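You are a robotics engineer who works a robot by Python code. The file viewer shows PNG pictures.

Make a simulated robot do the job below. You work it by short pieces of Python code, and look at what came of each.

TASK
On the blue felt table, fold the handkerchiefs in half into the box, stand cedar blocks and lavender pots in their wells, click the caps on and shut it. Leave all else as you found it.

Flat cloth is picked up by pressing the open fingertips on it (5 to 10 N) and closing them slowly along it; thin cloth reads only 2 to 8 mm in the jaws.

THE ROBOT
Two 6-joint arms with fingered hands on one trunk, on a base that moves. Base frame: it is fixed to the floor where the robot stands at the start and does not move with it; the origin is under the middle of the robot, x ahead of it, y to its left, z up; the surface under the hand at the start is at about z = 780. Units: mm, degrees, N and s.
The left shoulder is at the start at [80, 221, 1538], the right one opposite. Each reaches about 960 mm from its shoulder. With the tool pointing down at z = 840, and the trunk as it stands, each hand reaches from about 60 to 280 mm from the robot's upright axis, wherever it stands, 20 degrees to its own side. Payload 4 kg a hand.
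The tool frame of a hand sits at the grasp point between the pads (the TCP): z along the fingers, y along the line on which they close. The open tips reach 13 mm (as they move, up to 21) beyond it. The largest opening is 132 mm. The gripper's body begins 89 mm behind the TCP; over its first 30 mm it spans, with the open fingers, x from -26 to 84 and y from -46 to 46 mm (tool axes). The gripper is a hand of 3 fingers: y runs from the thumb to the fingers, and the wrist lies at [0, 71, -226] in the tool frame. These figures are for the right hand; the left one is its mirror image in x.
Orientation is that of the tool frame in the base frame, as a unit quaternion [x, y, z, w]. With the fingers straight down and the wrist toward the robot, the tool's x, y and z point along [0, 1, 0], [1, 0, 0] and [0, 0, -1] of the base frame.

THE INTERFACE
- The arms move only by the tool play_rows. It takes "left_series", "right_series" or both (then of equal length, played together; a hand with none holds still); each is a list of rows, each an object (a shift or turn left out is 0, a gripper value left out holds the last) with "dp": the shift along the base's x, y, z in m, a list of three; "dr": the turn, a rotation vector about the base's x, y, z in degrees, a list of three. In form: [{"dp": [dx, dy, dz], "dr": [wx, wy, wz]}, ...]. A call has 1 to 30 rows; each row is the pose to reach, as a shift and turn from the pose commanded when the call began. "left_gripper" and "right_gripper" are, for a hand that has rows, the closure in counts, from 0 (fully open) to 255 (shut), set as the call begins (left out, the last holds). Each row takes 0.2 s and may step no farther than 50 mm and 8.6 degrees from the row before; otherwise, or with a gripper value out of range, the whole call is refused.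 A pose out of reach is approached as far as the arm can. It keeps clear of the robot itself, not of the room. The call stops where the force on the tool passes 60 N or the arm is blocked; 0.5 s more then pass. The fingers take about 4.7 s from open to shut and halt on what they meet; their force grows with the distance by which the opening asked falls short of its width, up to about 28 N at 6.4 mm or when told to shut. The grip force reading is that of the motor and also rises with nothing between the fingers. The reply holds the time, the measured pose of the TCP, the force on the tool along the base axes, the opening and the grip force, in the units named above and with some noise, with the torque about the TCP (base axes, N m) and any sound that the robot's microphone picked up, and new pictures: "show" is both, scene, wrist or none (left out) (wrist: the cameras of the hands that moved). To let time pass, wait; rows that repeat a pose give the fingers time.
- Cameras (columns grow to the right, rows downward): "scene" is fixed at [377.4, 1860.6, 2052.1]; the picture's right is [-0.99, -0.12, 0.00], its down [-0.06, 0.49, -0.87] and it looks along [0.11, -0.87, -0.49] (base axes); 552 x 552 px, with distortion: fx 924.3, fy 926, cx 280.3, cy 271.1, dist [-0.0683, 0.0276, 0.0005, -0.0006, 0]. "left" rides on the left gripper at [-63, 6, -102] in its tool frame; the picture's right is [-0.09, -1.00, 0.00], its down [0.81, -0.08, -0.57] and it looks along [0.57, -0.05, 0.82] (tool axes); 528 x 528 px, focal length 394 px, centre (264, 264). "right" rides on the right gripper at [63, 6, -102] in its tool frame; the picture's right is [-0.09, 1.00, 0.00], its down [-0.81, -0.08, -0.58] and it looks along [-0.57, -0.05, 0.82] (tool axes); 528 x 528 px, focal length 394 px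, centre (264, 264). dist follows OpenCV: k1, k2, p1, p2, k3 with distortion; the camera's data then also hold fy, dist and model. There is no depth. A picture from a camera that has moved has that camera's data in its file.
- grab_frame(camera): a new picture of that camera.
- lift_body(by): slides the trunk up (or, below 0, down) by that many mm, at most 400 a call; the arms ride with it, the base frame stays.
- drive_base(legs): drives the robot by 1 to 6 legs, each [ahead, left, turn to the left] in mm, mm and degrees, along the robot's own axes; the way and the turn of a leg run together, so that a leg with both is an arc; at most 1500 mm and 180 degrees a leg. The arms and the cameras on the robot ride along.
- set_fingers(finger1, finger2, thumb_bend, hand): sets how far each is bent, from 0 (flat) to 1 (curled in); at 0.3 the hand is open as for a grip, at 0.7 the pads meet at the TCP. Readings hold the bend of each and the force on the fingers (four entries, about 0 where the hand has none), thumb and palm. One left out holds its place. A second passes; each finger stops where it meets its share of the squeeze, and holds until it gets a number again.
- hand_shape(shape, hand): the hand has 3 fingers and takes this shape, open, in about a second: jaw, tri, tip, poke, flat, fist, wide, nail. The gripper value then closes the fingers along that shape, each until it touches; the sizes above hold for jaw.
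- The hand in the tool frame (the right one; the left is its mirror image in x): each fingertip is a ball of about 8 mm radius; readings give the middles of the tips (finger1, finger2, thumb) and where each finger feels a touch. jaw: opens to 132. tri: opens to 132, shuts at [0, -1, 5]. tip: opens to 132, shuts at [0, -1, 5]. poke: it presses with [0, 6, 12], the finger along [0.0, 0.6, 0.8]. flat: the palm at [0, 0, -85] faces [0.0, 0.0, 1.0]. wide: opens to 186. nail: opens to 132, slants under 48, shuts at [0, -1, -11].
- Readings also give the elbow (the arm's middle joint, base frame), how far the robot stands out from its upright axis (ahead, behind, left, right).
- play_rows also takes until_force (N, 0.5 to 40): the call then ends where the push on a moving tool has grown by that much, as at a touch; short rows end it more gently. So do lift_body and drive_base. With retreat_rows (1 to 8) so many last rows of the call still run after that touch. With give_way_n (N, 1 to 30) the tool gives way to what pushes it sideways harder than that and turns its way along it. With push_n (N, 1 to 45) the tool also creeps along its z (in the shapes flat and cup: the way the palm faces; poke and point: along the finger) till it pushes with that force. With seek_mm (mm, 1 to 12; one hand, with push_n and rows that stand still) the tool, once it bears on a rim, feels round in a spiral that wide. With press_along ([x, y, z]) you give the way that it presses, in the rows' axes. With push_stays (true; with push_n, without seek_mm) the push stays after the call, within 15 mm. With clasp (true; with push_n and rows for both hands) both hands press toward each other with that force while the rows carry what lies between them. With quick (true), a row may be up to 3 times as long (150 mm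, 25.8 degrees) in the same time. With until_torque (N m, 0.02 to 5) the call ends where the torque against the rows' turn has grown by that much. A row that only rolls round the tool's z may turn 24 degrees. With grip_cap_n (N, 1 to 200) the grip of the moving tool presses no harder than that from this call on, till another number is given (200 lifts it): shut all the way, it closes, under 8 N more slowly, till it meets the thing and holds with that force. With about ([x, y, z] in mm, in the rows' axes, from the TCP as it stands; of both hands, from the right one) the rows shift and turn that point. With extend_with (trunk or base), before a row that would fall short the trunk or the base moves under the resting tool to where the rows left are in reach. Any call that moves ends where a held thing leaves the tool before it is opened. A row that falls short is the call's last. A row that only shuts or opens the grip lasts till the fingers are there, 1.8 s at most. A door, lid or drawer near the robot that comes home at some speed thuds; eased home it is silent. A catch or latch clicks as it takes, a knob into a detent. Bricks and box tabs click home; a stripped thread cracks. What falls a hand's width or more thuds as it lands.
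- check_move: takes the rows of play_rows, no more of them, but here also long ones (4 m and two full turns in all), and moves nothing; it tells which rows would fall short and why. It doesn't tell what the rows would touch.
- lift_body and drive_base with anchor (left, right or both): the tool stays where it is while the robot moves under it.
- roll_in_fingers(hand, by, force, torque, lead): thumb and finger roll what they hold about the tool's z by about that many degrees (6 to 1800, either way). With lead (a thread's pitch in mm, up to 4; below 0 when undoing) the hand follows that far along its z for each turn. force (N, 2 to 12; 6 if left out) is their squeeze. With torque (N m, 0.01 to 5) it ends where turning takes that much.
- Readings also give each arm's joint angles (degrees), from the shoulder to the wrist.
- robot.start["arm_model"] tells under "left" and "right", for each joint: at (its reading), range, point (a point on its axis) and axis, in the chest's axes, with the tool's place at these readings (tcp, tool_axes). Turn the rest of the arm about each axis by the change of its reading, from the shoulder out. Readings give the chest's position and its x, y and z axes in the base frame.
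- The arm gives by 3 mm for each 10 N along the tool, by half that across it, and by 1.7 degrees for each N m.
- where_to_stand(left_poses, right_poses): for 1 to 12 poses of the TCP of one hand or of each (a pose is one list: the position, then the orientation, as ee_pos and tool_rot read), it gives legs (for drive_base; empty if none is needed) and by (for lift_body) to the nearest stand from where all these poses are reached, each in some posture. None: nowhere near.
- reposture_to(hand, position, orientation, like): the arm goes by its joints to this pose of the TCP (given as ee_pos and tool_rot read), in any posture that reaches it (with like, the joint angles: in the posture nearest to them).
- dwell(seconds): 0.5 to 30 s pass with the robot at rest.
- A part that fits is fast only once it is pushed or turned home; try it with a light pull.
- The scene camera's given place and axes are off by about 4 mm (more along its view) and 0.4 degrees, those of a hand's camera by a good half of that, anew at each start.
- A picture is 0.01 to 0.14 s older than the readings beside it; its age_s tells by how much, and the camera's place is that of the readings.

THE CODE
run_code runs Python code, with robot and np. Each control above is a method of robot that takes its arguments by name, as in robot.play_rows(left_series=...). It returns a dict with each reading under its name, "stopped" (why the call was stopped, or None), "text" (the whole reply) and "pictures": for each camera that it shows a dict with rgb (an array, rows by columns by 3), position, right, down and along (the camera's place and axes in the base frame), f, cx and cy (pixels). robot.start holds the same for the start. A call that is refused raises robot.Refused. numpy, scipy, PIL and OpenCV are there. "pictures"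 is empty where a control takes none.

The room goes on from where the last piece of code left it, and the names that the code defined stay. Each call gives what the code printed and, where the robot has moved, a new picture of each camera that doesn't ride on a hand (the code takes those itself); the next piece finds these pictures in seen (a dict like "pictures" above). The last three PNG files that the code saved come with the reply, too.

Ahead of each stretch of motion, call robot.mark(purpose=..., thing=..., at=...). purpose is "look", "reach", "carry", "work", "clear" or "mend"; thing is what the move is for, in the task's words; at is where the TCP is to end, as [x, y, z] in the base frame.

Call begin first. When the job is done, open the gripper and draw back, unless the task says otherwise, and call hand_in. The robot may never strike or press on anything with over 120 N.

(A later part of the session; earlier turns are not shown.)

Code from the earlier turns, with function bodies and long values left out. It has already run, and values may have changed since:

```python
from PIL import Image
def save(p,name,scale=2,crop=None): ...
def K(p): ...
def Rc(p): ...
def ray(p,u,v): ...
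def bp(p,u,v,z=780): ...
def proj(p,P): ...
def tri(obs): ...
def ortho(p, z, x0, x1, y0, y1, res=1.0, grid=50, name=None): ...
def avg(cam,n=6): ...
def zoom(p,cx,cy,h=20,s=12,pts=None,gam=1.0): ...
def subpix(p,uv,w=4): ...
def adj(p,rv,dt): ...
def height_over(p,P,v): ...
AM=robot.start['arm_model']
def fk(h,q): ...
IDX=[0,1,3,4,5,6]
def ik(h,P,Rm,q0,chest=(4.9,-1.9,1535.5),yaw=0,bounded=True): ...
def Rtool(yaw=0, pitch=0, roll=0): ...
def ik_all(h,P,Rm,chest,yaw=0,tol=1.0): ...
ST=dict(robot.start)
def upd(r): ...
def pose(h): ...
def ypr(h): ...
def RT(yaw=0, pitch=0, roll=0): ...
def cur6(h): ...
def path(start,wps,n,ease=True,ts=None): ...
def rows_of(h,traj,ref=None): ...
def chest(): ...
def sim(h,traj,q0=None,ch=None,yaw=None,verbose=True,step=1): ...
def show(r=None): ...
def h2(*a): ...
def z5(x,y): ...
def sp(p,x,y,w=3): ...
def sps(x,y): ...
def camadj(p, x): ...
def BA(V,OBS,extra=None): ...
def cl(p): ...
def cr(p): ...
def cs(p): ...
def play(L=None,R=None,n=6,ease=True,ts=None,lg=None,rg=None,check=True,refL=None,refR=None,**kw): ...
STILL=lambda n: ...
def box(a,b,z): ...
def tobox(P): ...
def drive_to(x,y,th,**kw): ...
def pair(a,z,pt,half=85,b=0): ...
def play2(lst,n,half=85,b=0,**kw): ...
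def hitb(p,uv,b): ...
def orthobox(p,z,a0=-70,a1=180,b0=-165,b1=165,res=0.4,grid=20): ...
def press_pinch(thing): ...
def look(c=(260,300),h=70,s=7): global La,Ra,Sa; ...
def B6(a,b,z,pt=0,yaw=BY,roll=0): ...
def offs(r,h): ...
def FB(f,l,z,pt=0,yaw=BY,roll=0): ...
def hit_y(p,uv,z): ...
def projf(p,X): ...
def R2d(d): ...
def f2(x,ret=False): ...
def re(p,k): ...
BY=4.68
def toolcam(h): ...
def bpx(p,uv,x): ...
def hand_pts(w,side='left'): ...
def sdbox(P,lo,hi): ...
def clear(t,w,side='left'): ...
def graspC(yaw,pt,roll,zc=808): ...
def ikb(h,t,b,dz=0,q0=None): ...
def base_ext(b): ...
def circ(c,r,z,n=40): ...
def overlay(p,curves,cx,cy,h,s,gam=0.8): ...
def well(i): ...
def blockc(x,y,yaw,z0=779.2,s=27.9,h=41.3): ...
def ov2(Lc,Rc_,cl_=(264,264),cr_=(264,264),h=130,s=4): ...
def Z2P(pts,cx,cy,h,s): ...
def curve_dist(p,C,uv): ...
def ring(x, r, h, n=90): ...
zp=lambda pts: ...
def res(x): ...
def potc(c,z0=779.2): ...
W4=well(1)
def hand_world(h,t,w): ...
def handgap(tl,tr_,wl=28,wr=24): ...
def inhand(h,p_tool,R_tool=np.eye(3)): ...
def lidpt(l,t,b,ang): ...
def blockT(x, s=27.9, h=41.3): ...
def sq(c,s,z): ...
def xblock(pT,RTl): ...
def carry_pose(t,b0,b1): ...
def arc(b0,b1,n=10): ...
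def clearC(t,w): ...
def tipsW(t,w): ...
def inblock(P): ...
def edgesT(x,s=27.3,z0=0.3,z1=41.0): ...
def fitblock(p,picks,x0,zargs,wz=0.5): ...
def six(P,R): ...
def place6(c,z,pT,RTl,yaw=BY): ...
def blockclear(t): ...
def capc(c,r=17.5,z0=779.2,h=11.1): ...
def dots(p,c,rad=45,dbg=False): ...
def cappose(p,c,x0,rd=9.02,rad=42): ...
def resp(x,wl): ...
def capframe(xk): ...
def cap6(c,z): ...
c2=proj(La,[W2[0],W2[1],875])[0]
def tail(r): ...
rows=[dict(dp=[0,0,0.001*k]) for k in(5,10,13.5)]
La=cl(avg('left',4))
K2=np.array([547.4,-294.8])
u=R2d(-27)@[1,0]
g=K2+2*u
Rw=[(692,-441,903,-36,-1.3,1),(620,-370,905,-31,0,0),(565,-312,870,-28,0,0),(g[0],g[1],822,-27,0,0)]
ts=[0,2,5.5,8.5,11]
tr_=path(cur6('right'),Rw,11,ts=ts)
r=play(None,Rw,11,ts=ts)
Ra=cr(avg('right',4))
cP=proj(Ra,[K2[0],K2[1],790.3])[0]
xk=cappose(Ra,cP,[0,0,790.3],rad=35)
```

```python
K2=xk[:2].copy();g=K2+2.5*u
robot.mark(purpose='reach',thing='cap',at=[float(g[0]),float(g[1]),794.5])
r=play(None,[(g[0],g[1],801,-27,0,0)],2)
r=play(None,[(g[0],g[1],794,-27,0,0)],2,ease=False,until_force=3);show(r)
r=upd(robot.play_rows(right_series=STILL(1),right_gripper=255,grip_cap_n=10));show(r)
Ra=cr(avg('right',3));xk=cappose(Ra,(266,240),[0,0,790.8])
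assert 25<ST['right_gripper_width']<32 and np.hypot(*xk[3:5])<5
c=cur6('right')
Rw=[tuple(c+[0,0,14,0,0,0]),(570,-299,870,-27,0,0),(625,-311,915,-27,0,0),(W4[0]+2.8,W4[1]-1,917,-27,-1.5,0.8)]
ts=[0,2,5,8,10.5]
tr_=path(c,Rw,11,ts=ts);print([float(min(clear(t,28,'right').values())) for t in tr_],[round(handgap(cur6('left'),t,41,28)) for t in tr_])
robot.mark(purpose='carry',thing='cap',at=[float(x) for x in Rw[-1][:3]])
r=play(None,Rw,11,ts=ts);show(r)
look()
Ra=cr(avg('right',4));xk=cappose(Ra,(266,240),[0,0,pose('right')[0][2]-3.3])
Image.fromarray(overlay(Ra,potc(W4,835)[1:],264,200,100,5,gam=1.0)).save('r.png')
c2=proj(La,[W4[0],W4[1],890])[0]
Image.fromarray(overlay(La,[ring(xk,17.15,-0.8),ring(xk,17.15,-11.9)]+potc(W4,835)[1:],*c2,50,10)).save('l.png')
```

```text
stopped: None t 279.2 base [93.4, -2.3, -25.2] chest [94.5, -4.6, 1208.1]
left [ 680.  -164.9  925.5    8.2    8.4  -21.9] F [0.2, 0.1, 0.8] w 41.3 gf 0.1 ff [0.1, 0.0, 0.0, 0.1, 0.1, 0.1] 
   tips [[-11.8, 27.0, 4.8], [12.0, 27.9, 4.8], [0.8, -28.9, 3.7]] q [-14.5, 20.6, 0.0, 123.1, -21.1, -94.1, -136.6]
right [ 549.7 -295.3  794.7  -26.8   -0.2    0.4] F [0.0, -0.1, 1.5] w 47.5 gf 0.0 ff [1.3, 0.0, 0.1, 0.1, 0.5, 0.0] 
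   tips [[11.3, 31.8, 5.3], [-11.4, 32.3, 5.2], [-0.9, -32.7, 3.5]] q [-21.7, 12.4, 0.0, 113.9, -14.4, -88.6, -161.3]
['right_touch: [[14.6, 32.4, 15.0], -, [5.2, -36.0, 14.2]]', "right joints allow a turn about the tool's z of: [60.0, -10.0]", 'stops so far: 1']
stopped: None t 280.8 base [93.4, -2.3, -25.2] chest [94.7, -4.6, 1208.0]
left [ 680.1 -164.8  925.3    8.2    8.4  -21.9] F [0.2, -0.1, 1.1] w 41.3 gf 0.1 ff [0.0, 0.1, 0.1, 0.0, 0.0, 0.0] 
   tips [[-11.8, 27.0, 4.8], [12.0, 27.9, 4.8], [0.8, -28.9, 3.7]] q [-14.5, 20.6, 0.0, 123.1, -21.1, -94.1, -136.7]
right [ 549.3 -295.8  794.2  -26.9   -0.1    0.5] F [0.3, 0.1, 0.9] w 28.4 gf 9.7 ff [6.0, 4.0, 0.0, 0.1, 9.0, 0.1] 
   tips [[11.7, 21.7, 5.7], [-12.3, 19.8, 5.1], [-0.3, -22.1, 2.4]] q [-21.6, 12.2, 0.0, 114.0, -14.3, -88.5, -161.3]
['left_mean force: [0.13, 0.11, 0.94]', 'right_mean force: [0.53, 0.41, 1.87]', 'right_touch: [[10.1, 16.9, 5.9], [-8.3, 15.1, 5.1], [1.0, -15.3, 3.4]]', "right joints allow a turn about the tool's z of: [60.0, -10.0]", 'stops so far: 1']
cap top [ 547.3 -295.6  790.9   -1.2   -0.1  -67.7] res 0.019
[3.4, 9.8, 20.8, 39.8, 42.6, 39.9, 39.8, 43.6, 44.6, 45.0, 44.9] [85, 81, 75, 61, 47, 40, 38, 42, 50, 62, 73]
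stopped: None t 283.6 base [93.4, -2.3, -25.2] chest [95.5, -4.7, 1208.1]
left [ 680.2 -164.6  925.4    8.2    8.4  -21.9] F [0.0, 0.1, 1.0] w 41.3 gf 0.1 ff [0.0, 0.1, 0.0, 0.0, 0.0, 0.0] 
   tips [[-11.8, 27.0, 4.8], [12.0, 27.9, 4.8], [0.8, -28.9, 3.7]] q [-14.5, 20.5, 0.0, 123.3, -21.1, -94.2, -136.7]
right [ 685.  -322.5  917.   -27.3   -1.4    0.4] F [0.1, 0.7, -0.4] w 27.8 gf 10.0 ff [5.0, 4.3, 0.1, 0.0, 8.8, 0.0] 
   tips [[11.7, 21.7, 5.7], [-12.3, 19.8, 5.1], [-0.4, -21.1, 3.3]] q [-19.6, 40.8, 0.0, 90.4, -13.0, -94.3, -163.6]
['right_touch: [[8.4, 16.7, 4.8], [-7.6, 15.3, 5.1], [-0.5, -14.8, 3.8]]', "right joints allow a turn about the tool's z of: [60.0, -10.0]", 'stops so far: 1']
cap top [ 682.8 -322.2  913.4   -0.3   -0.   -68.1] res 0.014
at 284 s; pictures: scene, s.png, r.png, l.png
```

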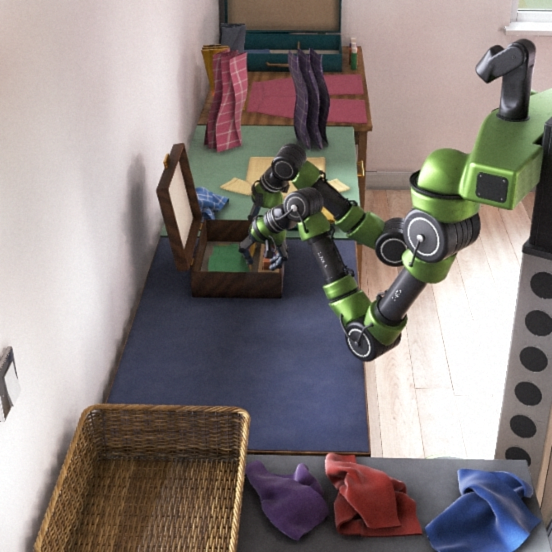

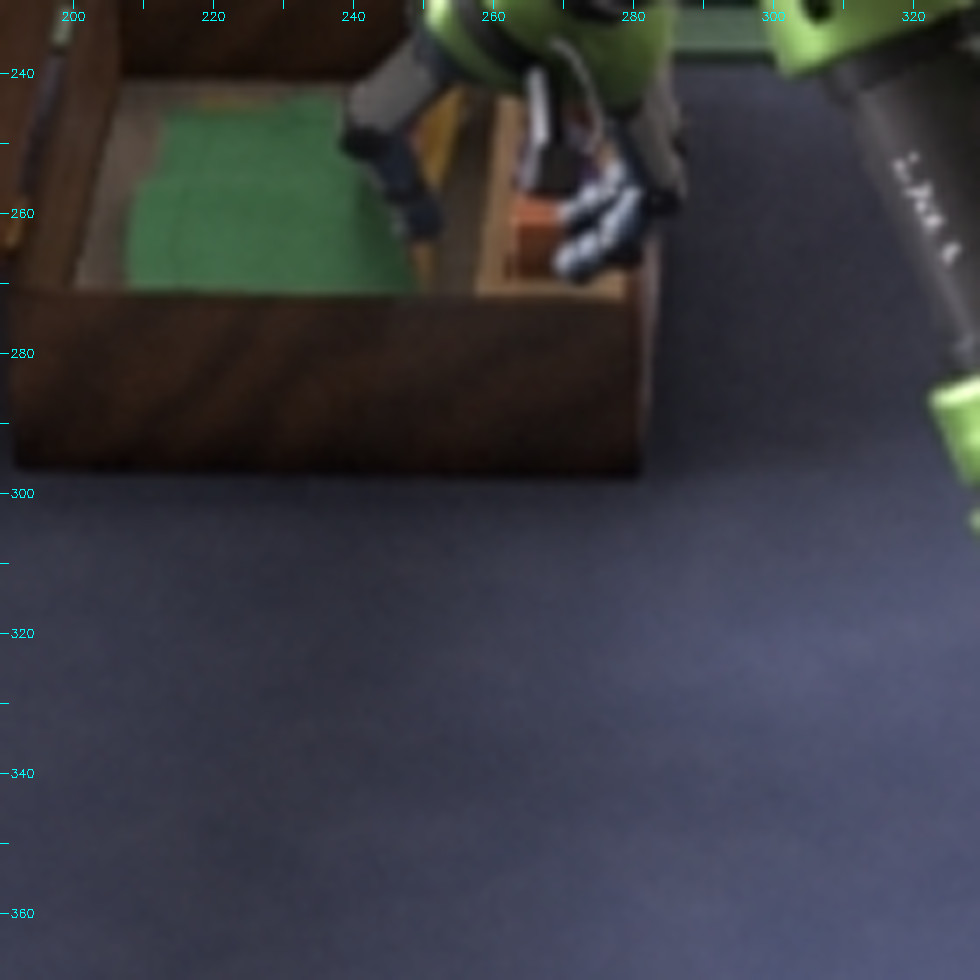

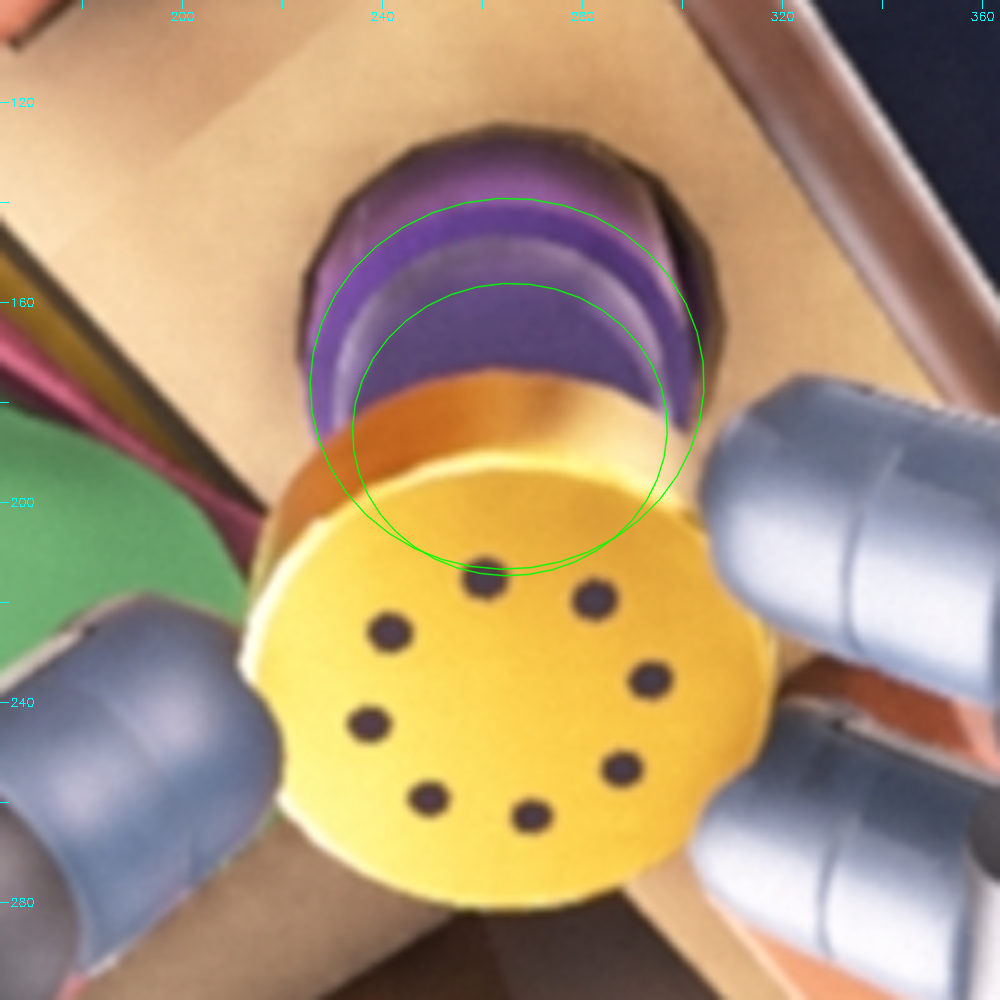

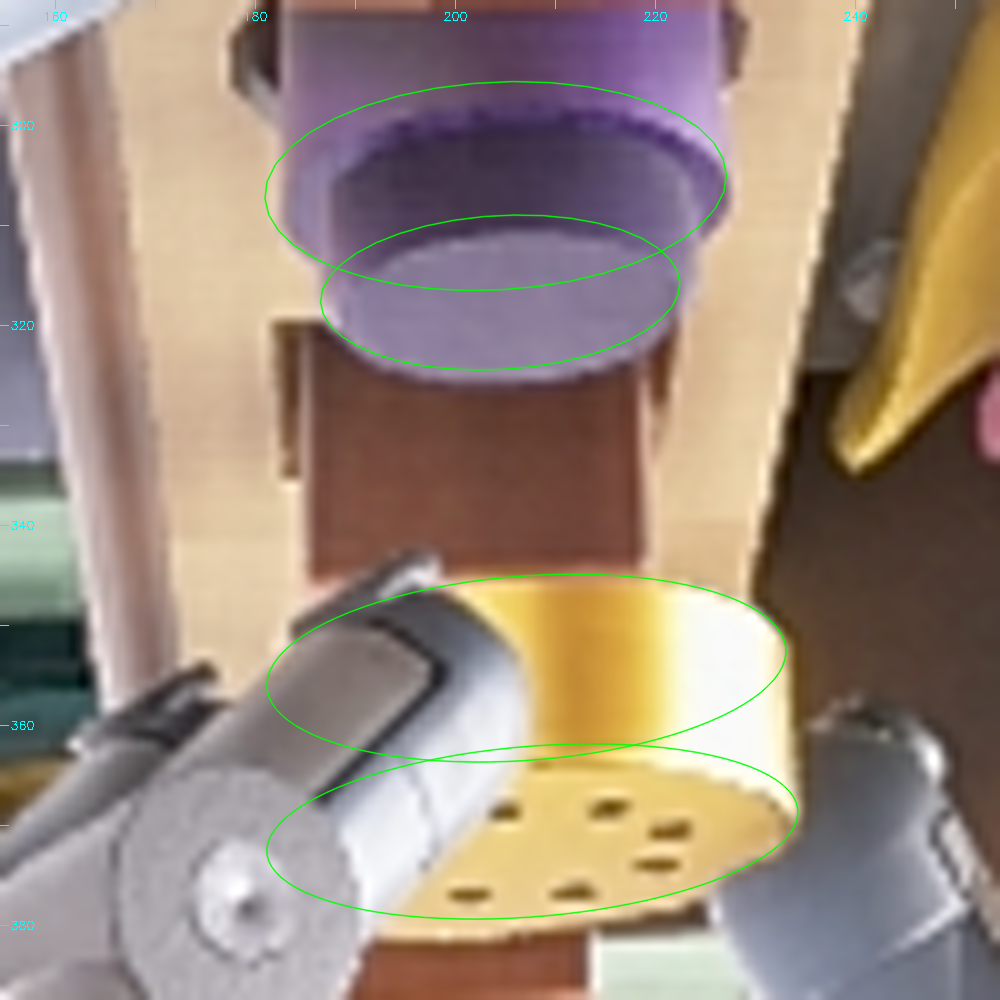

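```python
pK,Rlev=capframe(xk);Q2=np.array([682.5,-321.8])
robot.mark(purpose='carry',thing='cap',at=[float(x) for x in cap6(Q2,879)[:3]])
r=play(None,[tuple(cap6(Q2,890))],2,ease=False)
r=play(None,[tuple(cap6(Q2,877.5))],5,ease=False,until_force=5,rg=255,grip_cap_n=20);show(r)
Ra=cr(avg('right',3));xk2=cappose(Ra,(266,240),[0,0,pose('right')[0][2]-2.5])
assert xk2[2]<881.5 and np.hypot(*xk2[3:5])<3
robot.mark(purpose='work',thing='cap',at=[float(x) for x in cap6(Q2,874)[:3]])
rows=[dict(dp=[0,0,-0.001*k]) for k in(1.5,4.5,7.5,10.5,13,14.5)]
r=upd(robot.play_rows(right_series=rows,right_gripper=255,grip_cap_n=26,until_force=22));show(r);tail(r)
Ra=cr(avg('right',4));xk2=cappose(Ra,(266,246),[0,0,pose('right')[0][2]+1])
Image.fromarray(zoom(Ra,264,220,100,5)).save('r.png')
La=cl(avg('left',4));c2=proj(La,[W4[0],W4[1],872])[0];Image.fromarray(zoom(La,*c2,50,10)).save('l.png')
```

```text
stopped: None t 286.1 base [93.4, -2.3, -25.2] chest [95.4, -4.7, 1208.1]
left [ 680.2 -164.7  925.4    8.2    8.4  -21.9] F [0.1, 0.0, 1.3] w 41.3 gf 0.1 ff [0.1, 0.0, 0.0, 0.0, 0.1, 0.1] 
   tips [[-11.8, 27.0, 4.8], [12.0, 27.9, 4.8], [0.8, -28.9, 3.7]] q [-14.5, 20.6, 0.0, 123.2, -21.1, -94.2, -136.7]
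right [ 685.  -322.   882.8  -27.2   -1.6    0.9] F [0.9, 0.4, 1.9] w 27.0 gf 20.1 ff [10.4, 9.6, 0.1, 0.0, 18.7, 0.1] 
   tips [[12.1, 20.3, 4.8], [-12.2, 19.2, 4.9], [0.3, -20.7, 2.9]] q [-19.5, 38.0, 0.0, 89.1, -12.5, -90.3, -162.6]
['right_touch: [[8.6, 16.8, 3.3], [-9.8, 15.5, 3.3], [0.1, -14.2, 4.1]]', "right joints allow a turn about the tool's z of: [70.0, -10.0]", 'stops so far: 1']
cap top [ 682.7 -321.9  880.1    0.3    1.4  -68.6] res 0.023
stopped: None t 287.7 base [93.4, -2.2, -25.2] chest [92.8, -3.6, 1208.2]
left [ 679.2 -164.3  925.8    8.2    8.4  -21.9] F [0.0, 0.1, 1.0] w 41.3 gf 0.1 ff [0.1, 0.0, 0.0, 0.0, 0.0, 0.0] 
   tips [[-11.8, 27.0, 4.8], [12.0, 27.9, 4.8], [0.8, -28.9, 3.7]] q [-14.4, 20.6, 0.0, 122.9, -21.0, -94.0, -136.6]
right [ 685.2 -322.2  877.2  -27.2   -1.2    1. ] F [-2.7, 0.5, 19.6] w 28.1 gf 25.7 ff [17.6, 16.4, 0.0, 0.1, 27.1, 0.0] 
   tips [[11.4, 20.4, 4.5], [-12.3, 18.8, 4.0], [0.2, -20.0, 3.4]] q [-19.4, 37.6, 0.0, 88.4, -12.3, -89.0, -162.4]
['right_touch: [[7.8, 17.4, 3.8], [-8.7, 15.4, 4.1], [-0.5, -13.5, 2.2]]', "right joints allow a turn about the tool's z of: [70.0, -10.0]", 'heard: snap', 'stops so far: 1']
['heard: snap', 'stops so far: 1']
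cap top [ 682.5 -321.9  878.7   -0.1   -0.1  -69.3] res 0.017
at 288 s; pictures: scene, r.png, l.png
```

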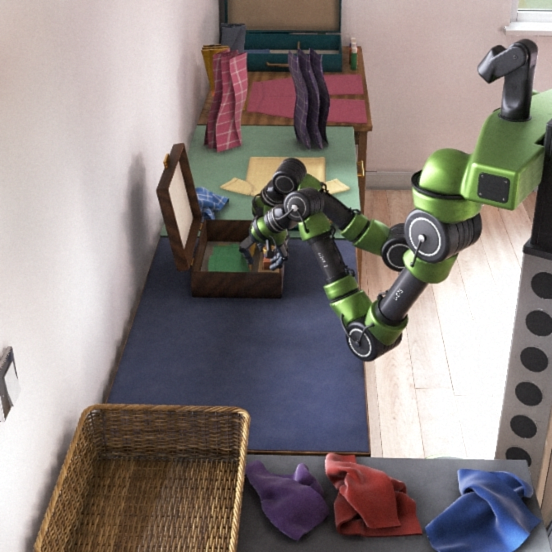

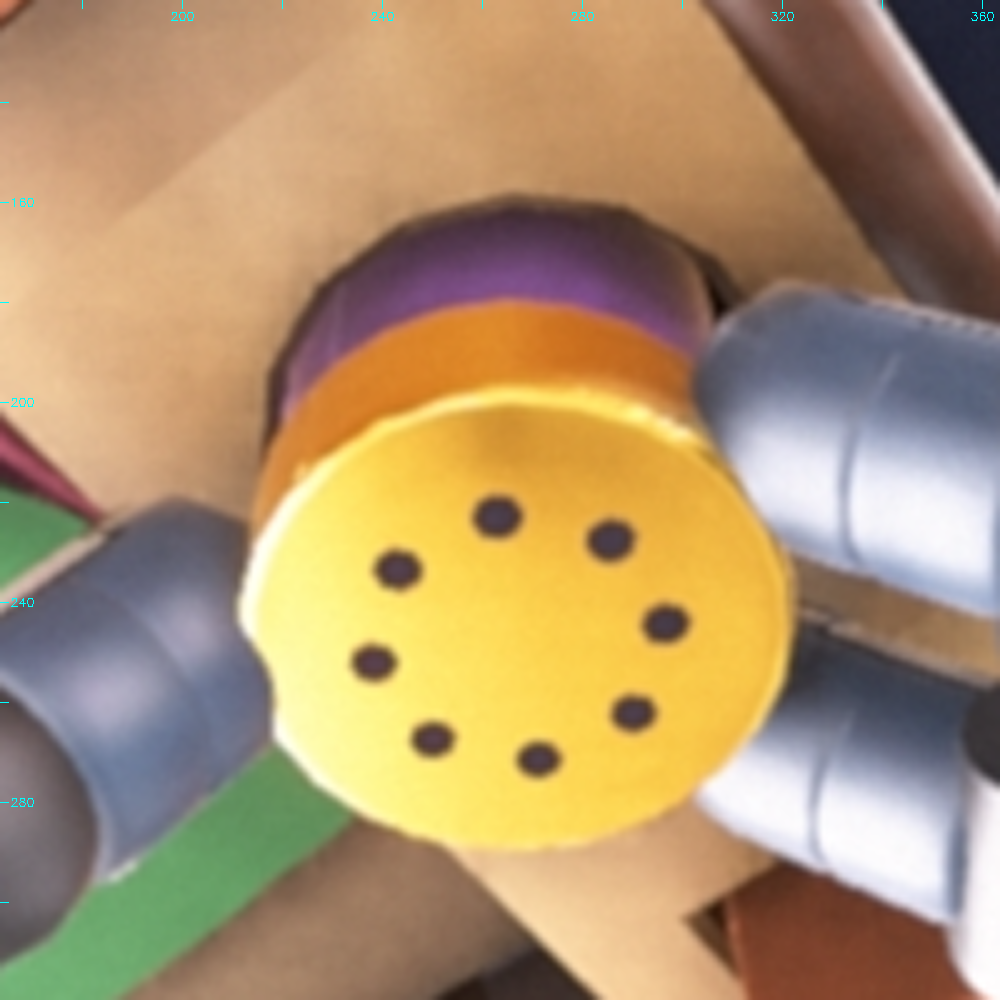

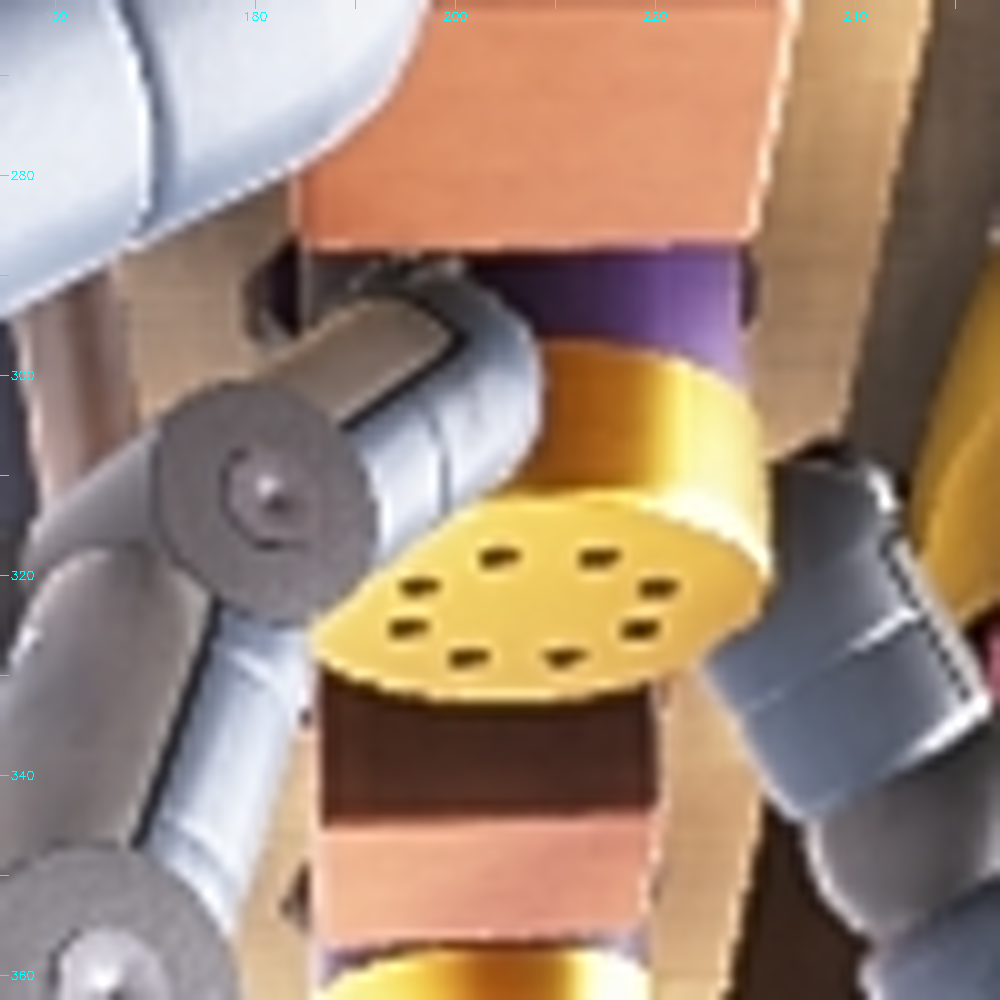

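```python
robot.mark(purpose='work',thing='cap',at=[685.,-322.,884.])
rows=[dict(dp=[0,0,0.001*k]) for k in(6,12,17.5)]
r=upd(robot.play_rows(right_series=rows,grip_cap_n=14));show(r);tail(r)
Ra=cr(avg('right',4));xk2=cappose(Ra,(266,246),[0,0,pose('right')[0][2]+1])
La=cl(avg('left',4));Image.fromarray(zoom(La,*c2,50,10)).save('l.png')
```

```text
stopped: None t 288.9 base [93.5, -2.2, -25.2] chest [95.4, -4.7, 1208.0]
left [ 680.2 -164.7  925.8    8.2    8.4  -21.9] F [0.3, 0.3, 0.4] w 41.3 gf 0.0 ff [0.1, 0.0, 0.0, 0.0, 0.0, 0.1] 
   tips [[-11.8, 27.0, 4.8], [12.0, 27.9, 4.8], [0.8, -28.9, 3.7]] q [-14.5, 20.6, 0.0, 123.3, -21.1, -94.2, -136.7]
right [ 685.3 -322.2  884.5  -27.2   -1.7    0.8] F [0.2, 1.0, -0.7] w 27.0 gf 14.0 ff [8.0, 7.7, 0.0, 0.0, 12.6, 0.0] 
   tips [[12.2, 22.1, 4.7], [-12.1, 19.9, 5.4], [0.2, -20.0, 3.4]] q [-19.5, 38.2, 0.0, 89.0, -12.5, -90.5, -162.7]
['right_touch: [[10.2, 18.0, 4.7], [-8.9, 15.6, 5.1], [0.2, -14.0, 0.9]]', "right joints allow a turn about the tool's z of: [70.0, -10.0]", 'stops so far: 1']
['stops so far: 1']
cap top [ 682.3 -321.5  884.3   -0.3   -0.4  -69.7] res 0.015
at 289 s; pictures: scene, l.png
```

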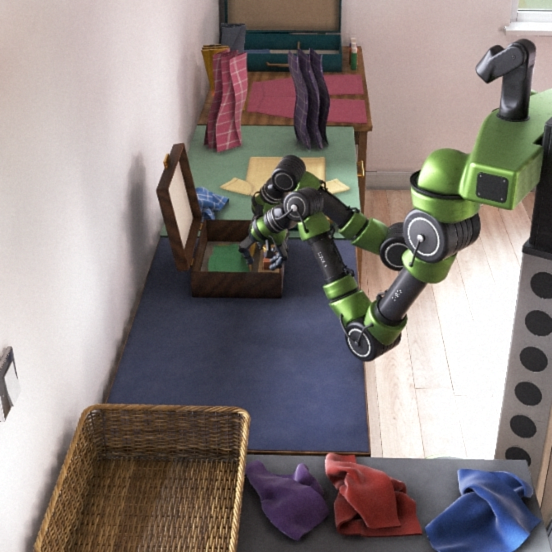

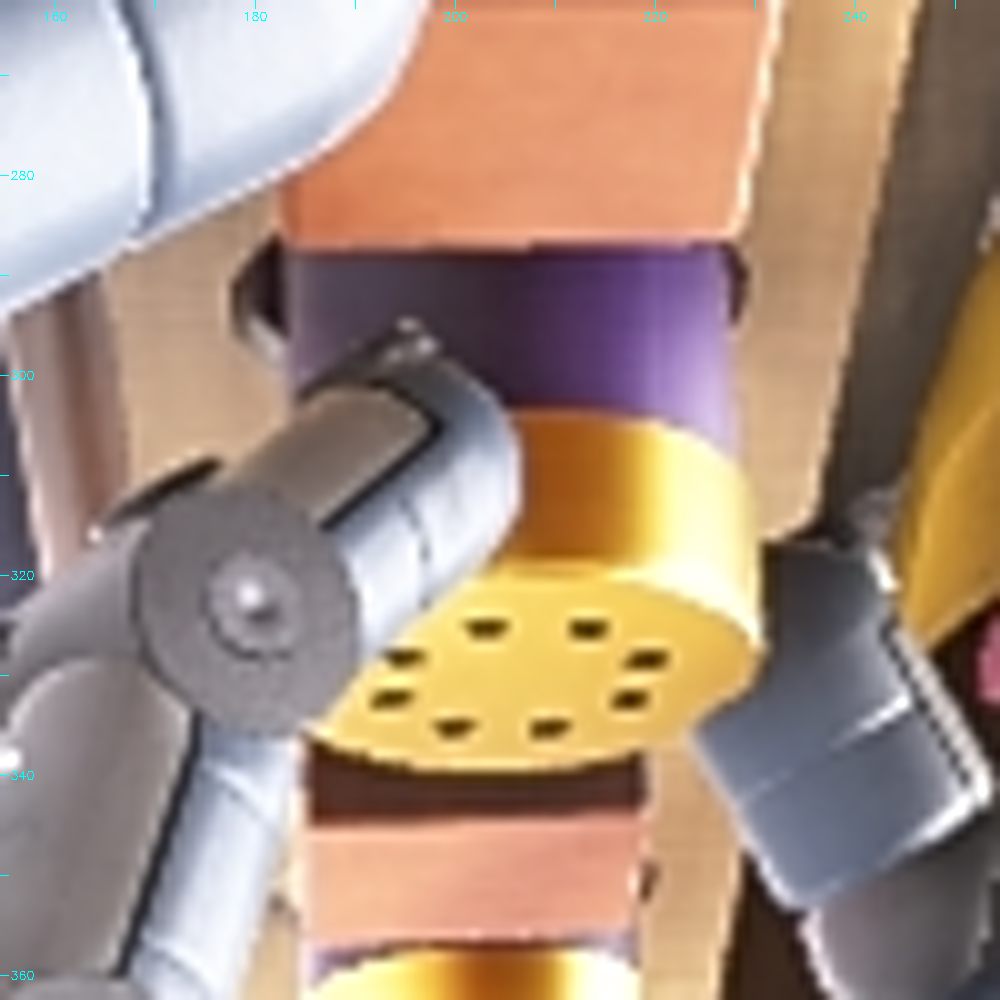

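```python
def lid6(an,pt,b=0,l=253,t=27.5,yaw=BY,roll=0):
    R=RT(yaw,pt,roll);return np.r_[lidpt(l,t,b,an)-R@np.array([0,0,4.5]),yaw,pt,roll]
def pitch_of(an): return 10+(100-an)*0.48
ans=np.arange(100,-1,-12.5)
RG={h:np.array(AM[h]['range'])[IDX] for h in('left','right')};print(RG)
def evalstand(h,b,cz,verbose=False):
    q=np.array([-15,60,0,50,-30,-70,-140.]) if h=='left' else np.array([-15,60,0,50,-10,-70,-160.]);mm=1e9;out=[]
    for an in ans:
        t=lid6(an,pitch_of(an));q,e=ik(h,t[:3],RT(*t[3:]),q,np.array([b[0]+2,b[1]-1,cz]),b[2])
        m=np.minimum(q[IDX]-RG[h][:,0],RG[h][:,1]-q[IDX]).min()-e;mm=min(mm,m)
        el=fk(h,q)[2];out.append(np.r_[an,q[IDX],e])
    if verbose: print(np.round(out).astype(int))
    return round(mm,1)
for h in('left','right'):
    for b in[(93,-2,-25),(130,-60,-25),(120,-120,-25),(100,-150,-20),(100,-250,-10),(90,-400,4.7),(120,-150,-35),(150,-100,-35)]:
        print(h,b,[evalstand(h,b,cz) for cz in(1208,1260,1320,1400)])
```

```text
{'left': array([[-107.,  107.],
       [ -66.,  124.],
       [   2.,  147.],
       [-164.,  164.],
       [-115.,  115.],
       [-172.,  172.]]), 'right': array([[-107.,  107.],
       [ -66.,  124.],
       [   2.,  147.],
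       [-164.,  164.],
       [-115.,  115.],
       [-172.,  172.]])}
left (93, -2, -25) [np.float64(-68.7), np.float64(-61.8), np.float64(-54.4), np.float64(-49.9)]
left (130, -60, -25) [np.float64(-111.1), np.float64(-105.1), np.float64(-96.9), np.float64(-81.0)]
left (120, -120, -25) [np.float64(21.7), np.float64(25.1), np.float64(29.0), np.float64(28.7)]
left (100, -150, -20) [np.float64(-146.2), np.float64(-137.5), np.float64(-128.2), np.float64(-110.6)]
left (100, -250, -10) [np.float64(-179.4), np.float64(18.2), np.float64(21.5), np.float64(-139.3)]
left (90, -400, 4.7) [np.float64(-216.8), np.float64(-207.3), np.float64(-191.3), np.float64(-170.2)]
left (120, -150, -35) [np.float64(14.3), np.float64(17.8), np.float64(22.0), np.float64(26.9)]
left (150, -100, -35) [np.float64(18.4), np.float64(21.9), np.float64(26.2), np.float64(27.5)]
right (93, -2, -25) [np.float64(-290.5), np.float64(-280.3), np.float64(-257.8), np.float64(-221.0)]
right (130, -60, -25) [np.float64(-318.8), np.float64(-310.3), np.float64(-286.6), np.float64(-250.1)]
right (120, -120, -25) [np.float64(-313.4), np.float64(-305.0), np.float64(-281.0), np.float64(-244.0)]
right (100, -150, -20) [np.float64(-312.8), np.float64(-304.6), np.float64(-280.4), np.float64(-243.4)]
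right (100, -250, -10) [np.float64(-275.7), np.float64(-268.6), np.float64(-246.8), np.float64(-223.4)]
right (90, -400, 4.7) [np.float64(-245.2), np.float64(4.7), np.float64(6.6), np.float64(9.5)]
right (120, -150, -35) [np.float64(-286.6), np.float64(-277.5), np.float64(-253.7), np.float64(-216.1)]
right (150, -100, -35) [np.float64(-306.9), np.float64(-298.2), np.float64(-274.5), np.float64(-237.5)]
at 289 s; pictures: none, as the robot has not moved
```

```python
def evalstand(h,b,cz,verbose=False):
    ch=np.array([b[0]+2,b[1]-1,cz]);t=lid6(50,pitch_of(50))
    q0,e=min((ik(h,t[:3],RT(*t[3:]),g,ch,b[2]) for g in([-30,50,0,80,-50,-80,-130],[-15,45,0,90,-20,-80,-155])),key=lambda s:s[1])
    out=[];mm=1e9
    for seq in(ans[4::-1],ans[5:]):
        q=q0
        for an in seq:
            t=lid6(an,pitch_of(an));q,e=ik(h,t[:3],RT(*t[3:]),q,ch,b[2])
            mm=min(mm,np.minimum(q[IDX]-RG[h][:,0],RG[h][:,1]-q[IDX]).min()-e);out.append(np.r_[an,q[IDX],e,fk(h,q)[2][3] if False else 0])
    if verbose: print(np.round(sorted(out,key=lambda v:-v[0])).astype(int))
    return float(round(mm,1))
for b in[(93,-2,-25),(130,-60,-25),(100,-120,-25),(120,-120,-25),(100,-150,-25),(100,-150,-20),(100,-200,-25),(100,-250,-10),(90,-400,4.7)]:
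    print(b,[evalstand('left',b,cz) for cz in(1208,1260,1320,1400)])
evalstand('left',(110,-150,-25),1208,True)
p=cr(avg('right',1))
```

```text
(93, -2, -25) [-48.5, -45.6, -45.2, -49.9]
(130, -60, -25) [-4.8, -1.1, 0.1, -3.5]
(100, -120, -25) [3.7, 7.5, 8.9, 5.5]
(120, -120, -25) [21.7, 25.1, 29.0, 28.7]
(100, -150, -25) [19.2, 22.6, 26.3, 29.3]
(100, -150, -20) [1.4, 5.2, 6.6, 3.1]
(100, -200, -25) [14.2, 17.6, 21.3, 26.2]
(100, -250, -10) [7.5, 18.2, 21.5, 9.5]
(90, -400, 4.7) [-2.7, 1.0, 2.3, -1.4]
[[ 100   -9   82   36  -29  -76 -145    0    0]
 [  88  -13   69   64  -34  -86 -150    0    0]
 [  75  -18   60   82  -41  -90 -153    0    0]
 [  62  -24   51   95  -48  -90 -153    0    0]
 [  50  -30   42  104  -56  -87 -151    0    0]
 [  38  -36   33  109  -64  -84 -146    0    0]
 [  25  -41   24  110  -73  -79 -137    0    0]
 [  12  -45   17  108  -83  -76 -125    0    0]
 [   0  -47   12  101  -92  -75 -112    0    0]]
at 289 s; pictures: none, as the robot has not moved
```

```python
b0=np.array(ST['robot x, y, heading']);b1=np.array([110,-150,-25.2])
hov=lid6(100,14,b=8)+[-22,0,45,0,0,0];pre=carry_pose(hov,b1,b0);print(hov,pre)
Lw=[(745,-160,1040,6,12,-12),(850,-185,1135,5,14,-3),tuple(pre)]
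Rw=[(683,-325,906,-27.5,-1.5,0.8),(600,-400,925,-37,0,0),(450,-505,910,-52,0,0)]
n=13
tl=path(cur6('left'),Lw,n);tr_=path(cur6('right')+[0,0,-3,0,0,0],Rw,n,ts=[0,2,6,12])
sim('left',tl,step=2);sim('right',tr_,step=2)
print([clear(t,32) for t in tl[6:]],[round(handgap(a_,b_,41,48)) for a_,b_ in zip(tl,tr_)])
print([min(clear(carry_pose(pre,b0,b),32).values()) for b in arc(b0,b1+[0,0,1e-3],5)])
```

```text
[ 940.  -351.  1150.7    4.7   14.     0. ] [ 923.5 -203.2 1150.7    4.7   14.     0. ]
left
[[ 687 -163  943    8    9  -20  -15   24  122  -22  -96 -139    0]
 [ 710 -161  987    7   10  -17  -14   32  118  -24 -101 -145    0]
 [ 742 -160 1037    6   12  -12  -13   41  112  -26 -103 -150    0]
 [ 785 -167 1088    5   13   -8  -12   52  100  -29 -103 -154    0]
 [ 835 -181 1128    5   14   -4  -12   62   85  -31  -98 -155    0]
 [ 883 -193 1145    5   14   -1  -11   70   69  -31  -92 -154    0]
 [ 923 -203 1151    5   14    0  -10   77   52  -31  -84 -151    0]]
right
[[ 685 -323  891  -27   -2    1  -19   39   89  -12  -91 -163    0]
 [ 682 -326  908  -28   -1    1  -19   40   90  -12  -93 -163    0]
 [ 644 -362  921  -32   -1    0  -15   37   99  -14  -98 -164    0]
 [ 587 -410  925  -38    0    0   -9   32  108  -14 -102 -166    0]
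 [ 535 -449  923  -44    0    0   -3   28  115  -14 -105 -167    0]
 [ 487 -482  918  -48    0    0    2   25  121  -14 -107 -168    0]
 [ 450 -505  910  -52    0    0    7   22  124  -13 -107 -169    0]]
[{'wall': np.float64(176.2), 'box': np.float64(215.1), 'lid': np.float64(105.3), 'table': np.float64(287.8)}, {'wall': np.float64(152.8), 'box': np.float64(236.2), 'lid': np.float64(85.4), 'table': np.float64(311.1)}, {'wall': np.float64(128.7), 'box': np.float64(252.0), 'lid': np.float64(66.9), 'table': np.float64(328.5)}, {'wall': np.float64(105.1), 'box': np.float64(261.2), 'lid': np.float64(53.5), 'table': np.float64(338.7)}, {'wall': np.float64(81.8), 'box': np.float64(267.5), 'lid': np.float64(47.2), 'table': np.float64(345.6)}, {'wall': np.float64(60.5), 'box': np.float64(271.5), 'lid': np.float64(49.0), 'table': np.float64(349.9)}, {'wall': np.float64(42.3), 'box': np.float64(273.9), 'lid': np.float64(41.8), 'table': np.float64(351.8)}] [70, 66, 64, 69, 90, 122, 158, 196, 237, 276, 315, 350, 380]
[np.float64(41.8), np.float64(41.4), np.float64(40.6), np.float64(39.7), np.float64(38.8), np.float64(37.9)]
at 289 s; pictures: none, as the robot has not moved
```

```python
r=upd(robot.play_rows(right_series=[dict(dp=[0,0,-0.003]),dict(dp=[0,0,-0.0056])]))
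robot.mark(purpose='clear',thing='cap',at=[685.,-322.,881.])
r=upd(robot.play_rows(right_series=[dict(dp=[0,0,0.0005]),dict(dp=[0,0,0.002])],right_gripper=162))
tl=path(cur6('left'),Lw,n);tr_=path(cur6('right'),Rw,n,ts=[0,2,6,12])
a=dict(left_series=rows_of('left',tl),right_series=rows_of('right',tr_))
t=robot.check_move(**a)['text'];assert 'short' not in t,t
robot.mark(purpose='reach',thing="the box's lid",at=[float(x) for x in hov[:3]])
r=upd(robot.play_rows(**a,left_gripper=190));show(r)
look(c=(235,250));La0=La;Ra0=Ra
```

```text
stopped: None t 294.9 base [93.4, -2.2, -25.2] chest [95.7, -5.8, 1208.1]
left [ 923.6 -204.3 1150.5    4.9   13.8    0.1] F [0.2, 0.0, 0.3] w 34.8 gf 0.0 ff [0.0, 0.0, 0.0, 0.1, 0.0, 0.0] 
   tips [[-12.0, 24.9, 4.3], [12.1, 24.1, 5.0], [-0.2, -26.4, 3.8]] q [-9.4, 76.6, 0.0, 54.7, -31.2, -85.4, -151.2]
right [ 449.4 -505.6  910.3  -52.1    0.1    0.1] F [1.0, 0.6, 0.0] w 47.5 gf 0.1 ff [0.1, 0.0, 0.0, 0.0, 0.0, 0.1] 
   tips [[12.7, 32.3, 5.4], [-12.1, 31.5, 4.6], [-0.1, -33.5, 4.2]] q [6.9, 21.5, 0.0, 125.0, -13.2, -107.4, -168.6]
["left joints allow a turn about the tool's z of: [20.0, -40.0]", "right joints allow a turn about the tool's z of: [30.0, 0.0]", 'stops so far: 1']
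at 295 s; pictures: scene, l.png, r.png, s.png
```

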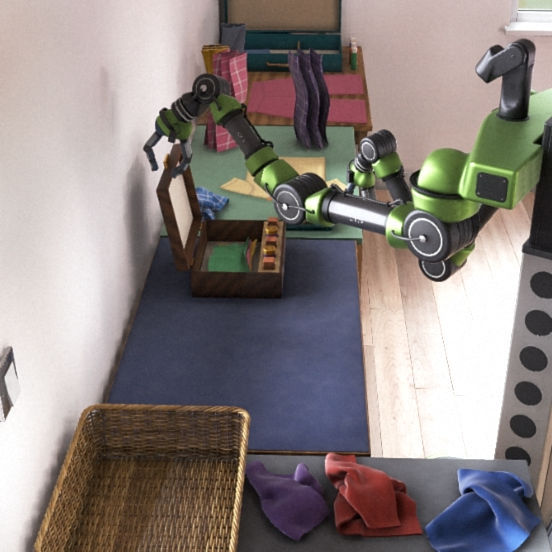

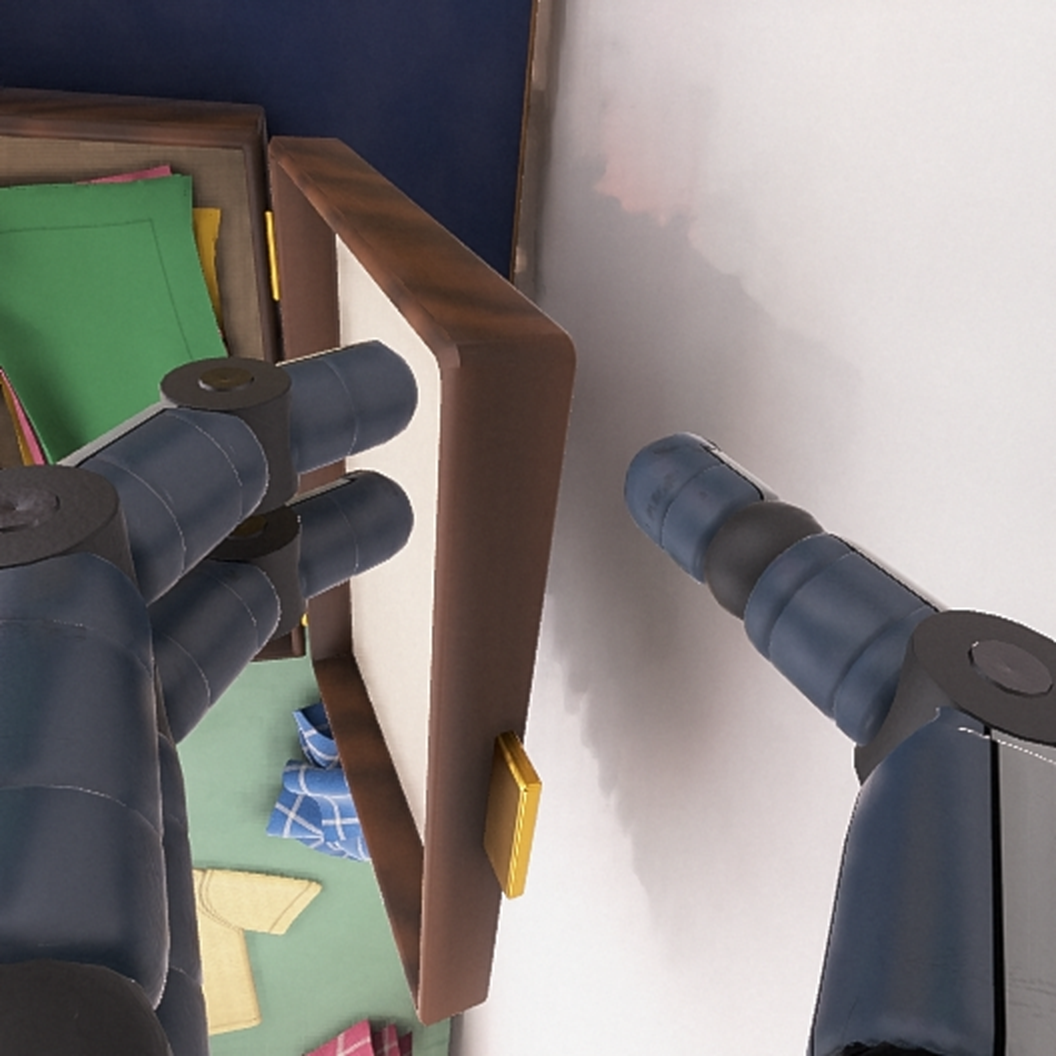

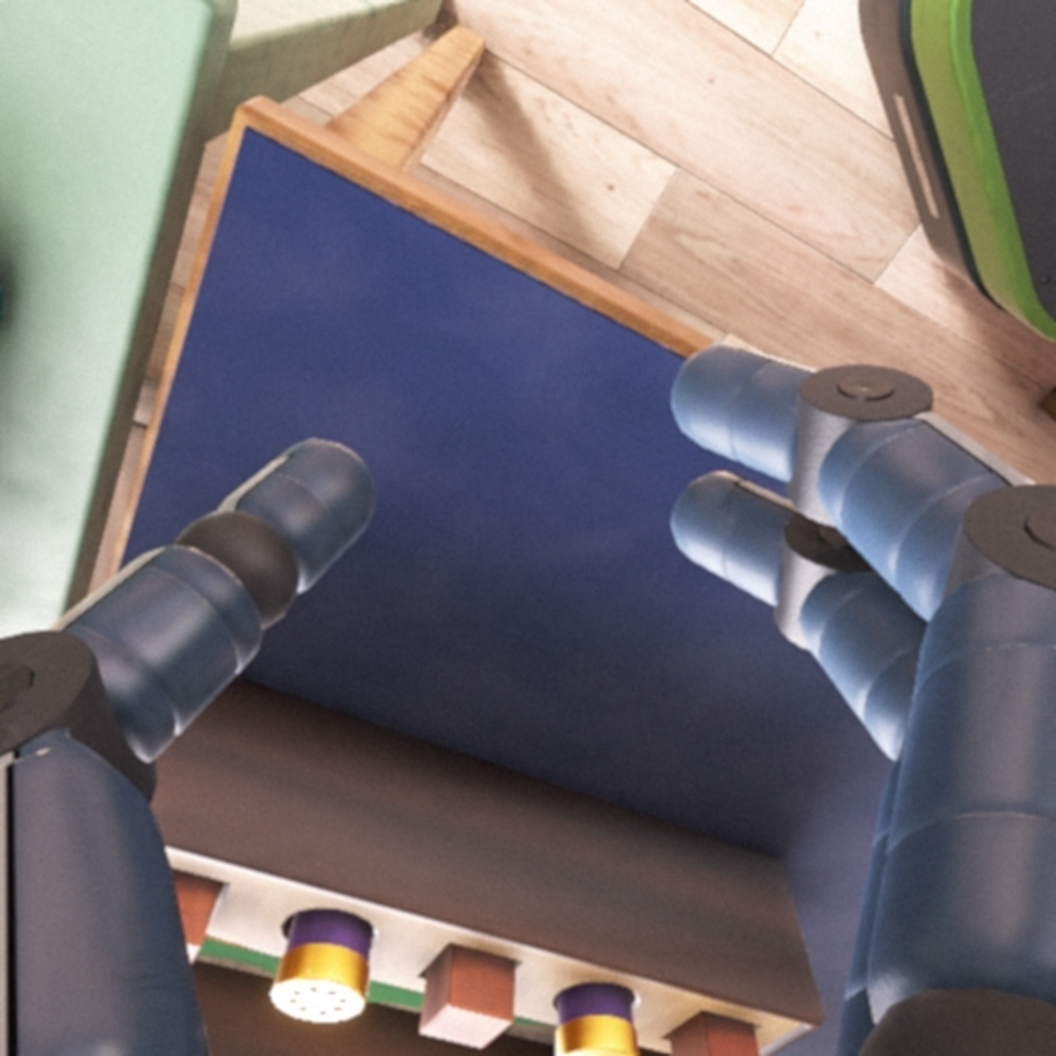

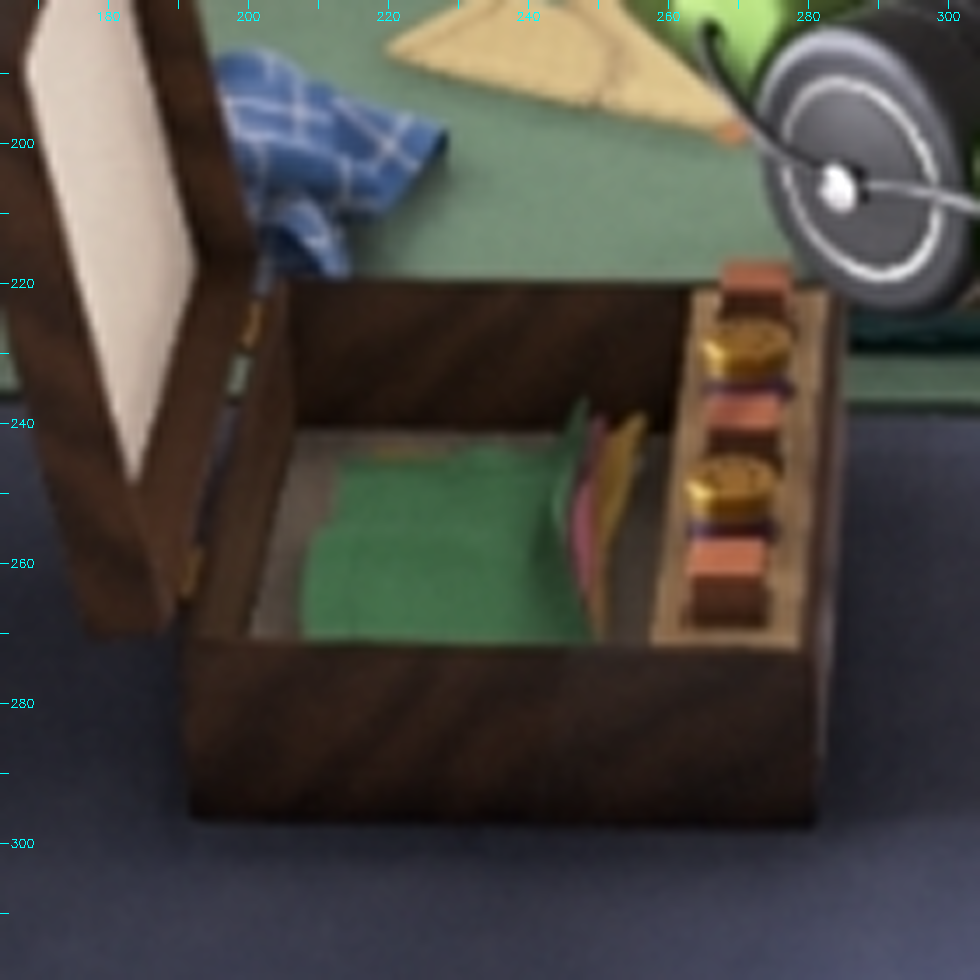

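```python
r=drive_to(110,-150,-25.2);show(r);tail(r)
look(c=(190,190))
Image.fromarray(np.hstack([zoom(La0,258,408,50,8),])).save('l0.png')
```

```text
stopped: None t 297.2 base [109.0, -153.0, -25.4] chest [112.2, -153.7, 1208.1]
left [ 939.5 -355.4 1150.4    4.6   13.9    0.2] F [1.0, 0.5, -0.4] w 34.8 gf 0.0 ff [0.1, 0.1, 0.1, 0.0, 0.0, 0.0] 
   tips [[-12.0, 24.9, 4.3], [12.1, 24.1, 5.0], [-0.2, -26.4, 3.8]] q [-9.4, 76.6, 0.0, 54.7, -31.2, -85.4, -151.2]
right [ 464.2 -654.8  910.2  -52.3    0.3    0. ] F [0.1, 0.6, 0.0] w 47.5 gf 0.1 ff [0.0, 0.0, 0.1, 0.0, 0.0, 0.0] 
   tips [[12.7, 32.3, 5.4], [-12.1, 31.5, 4.6], [-0.1, -33.5, 4.2]] q [6.9, 21.5, 0.0, 125.0, -13.2, -107.4, -168.6]
['stops so far: 1']
['stops so far: 1']
at 297 s; pictures: scene, r.png, s.png, l0.png
```

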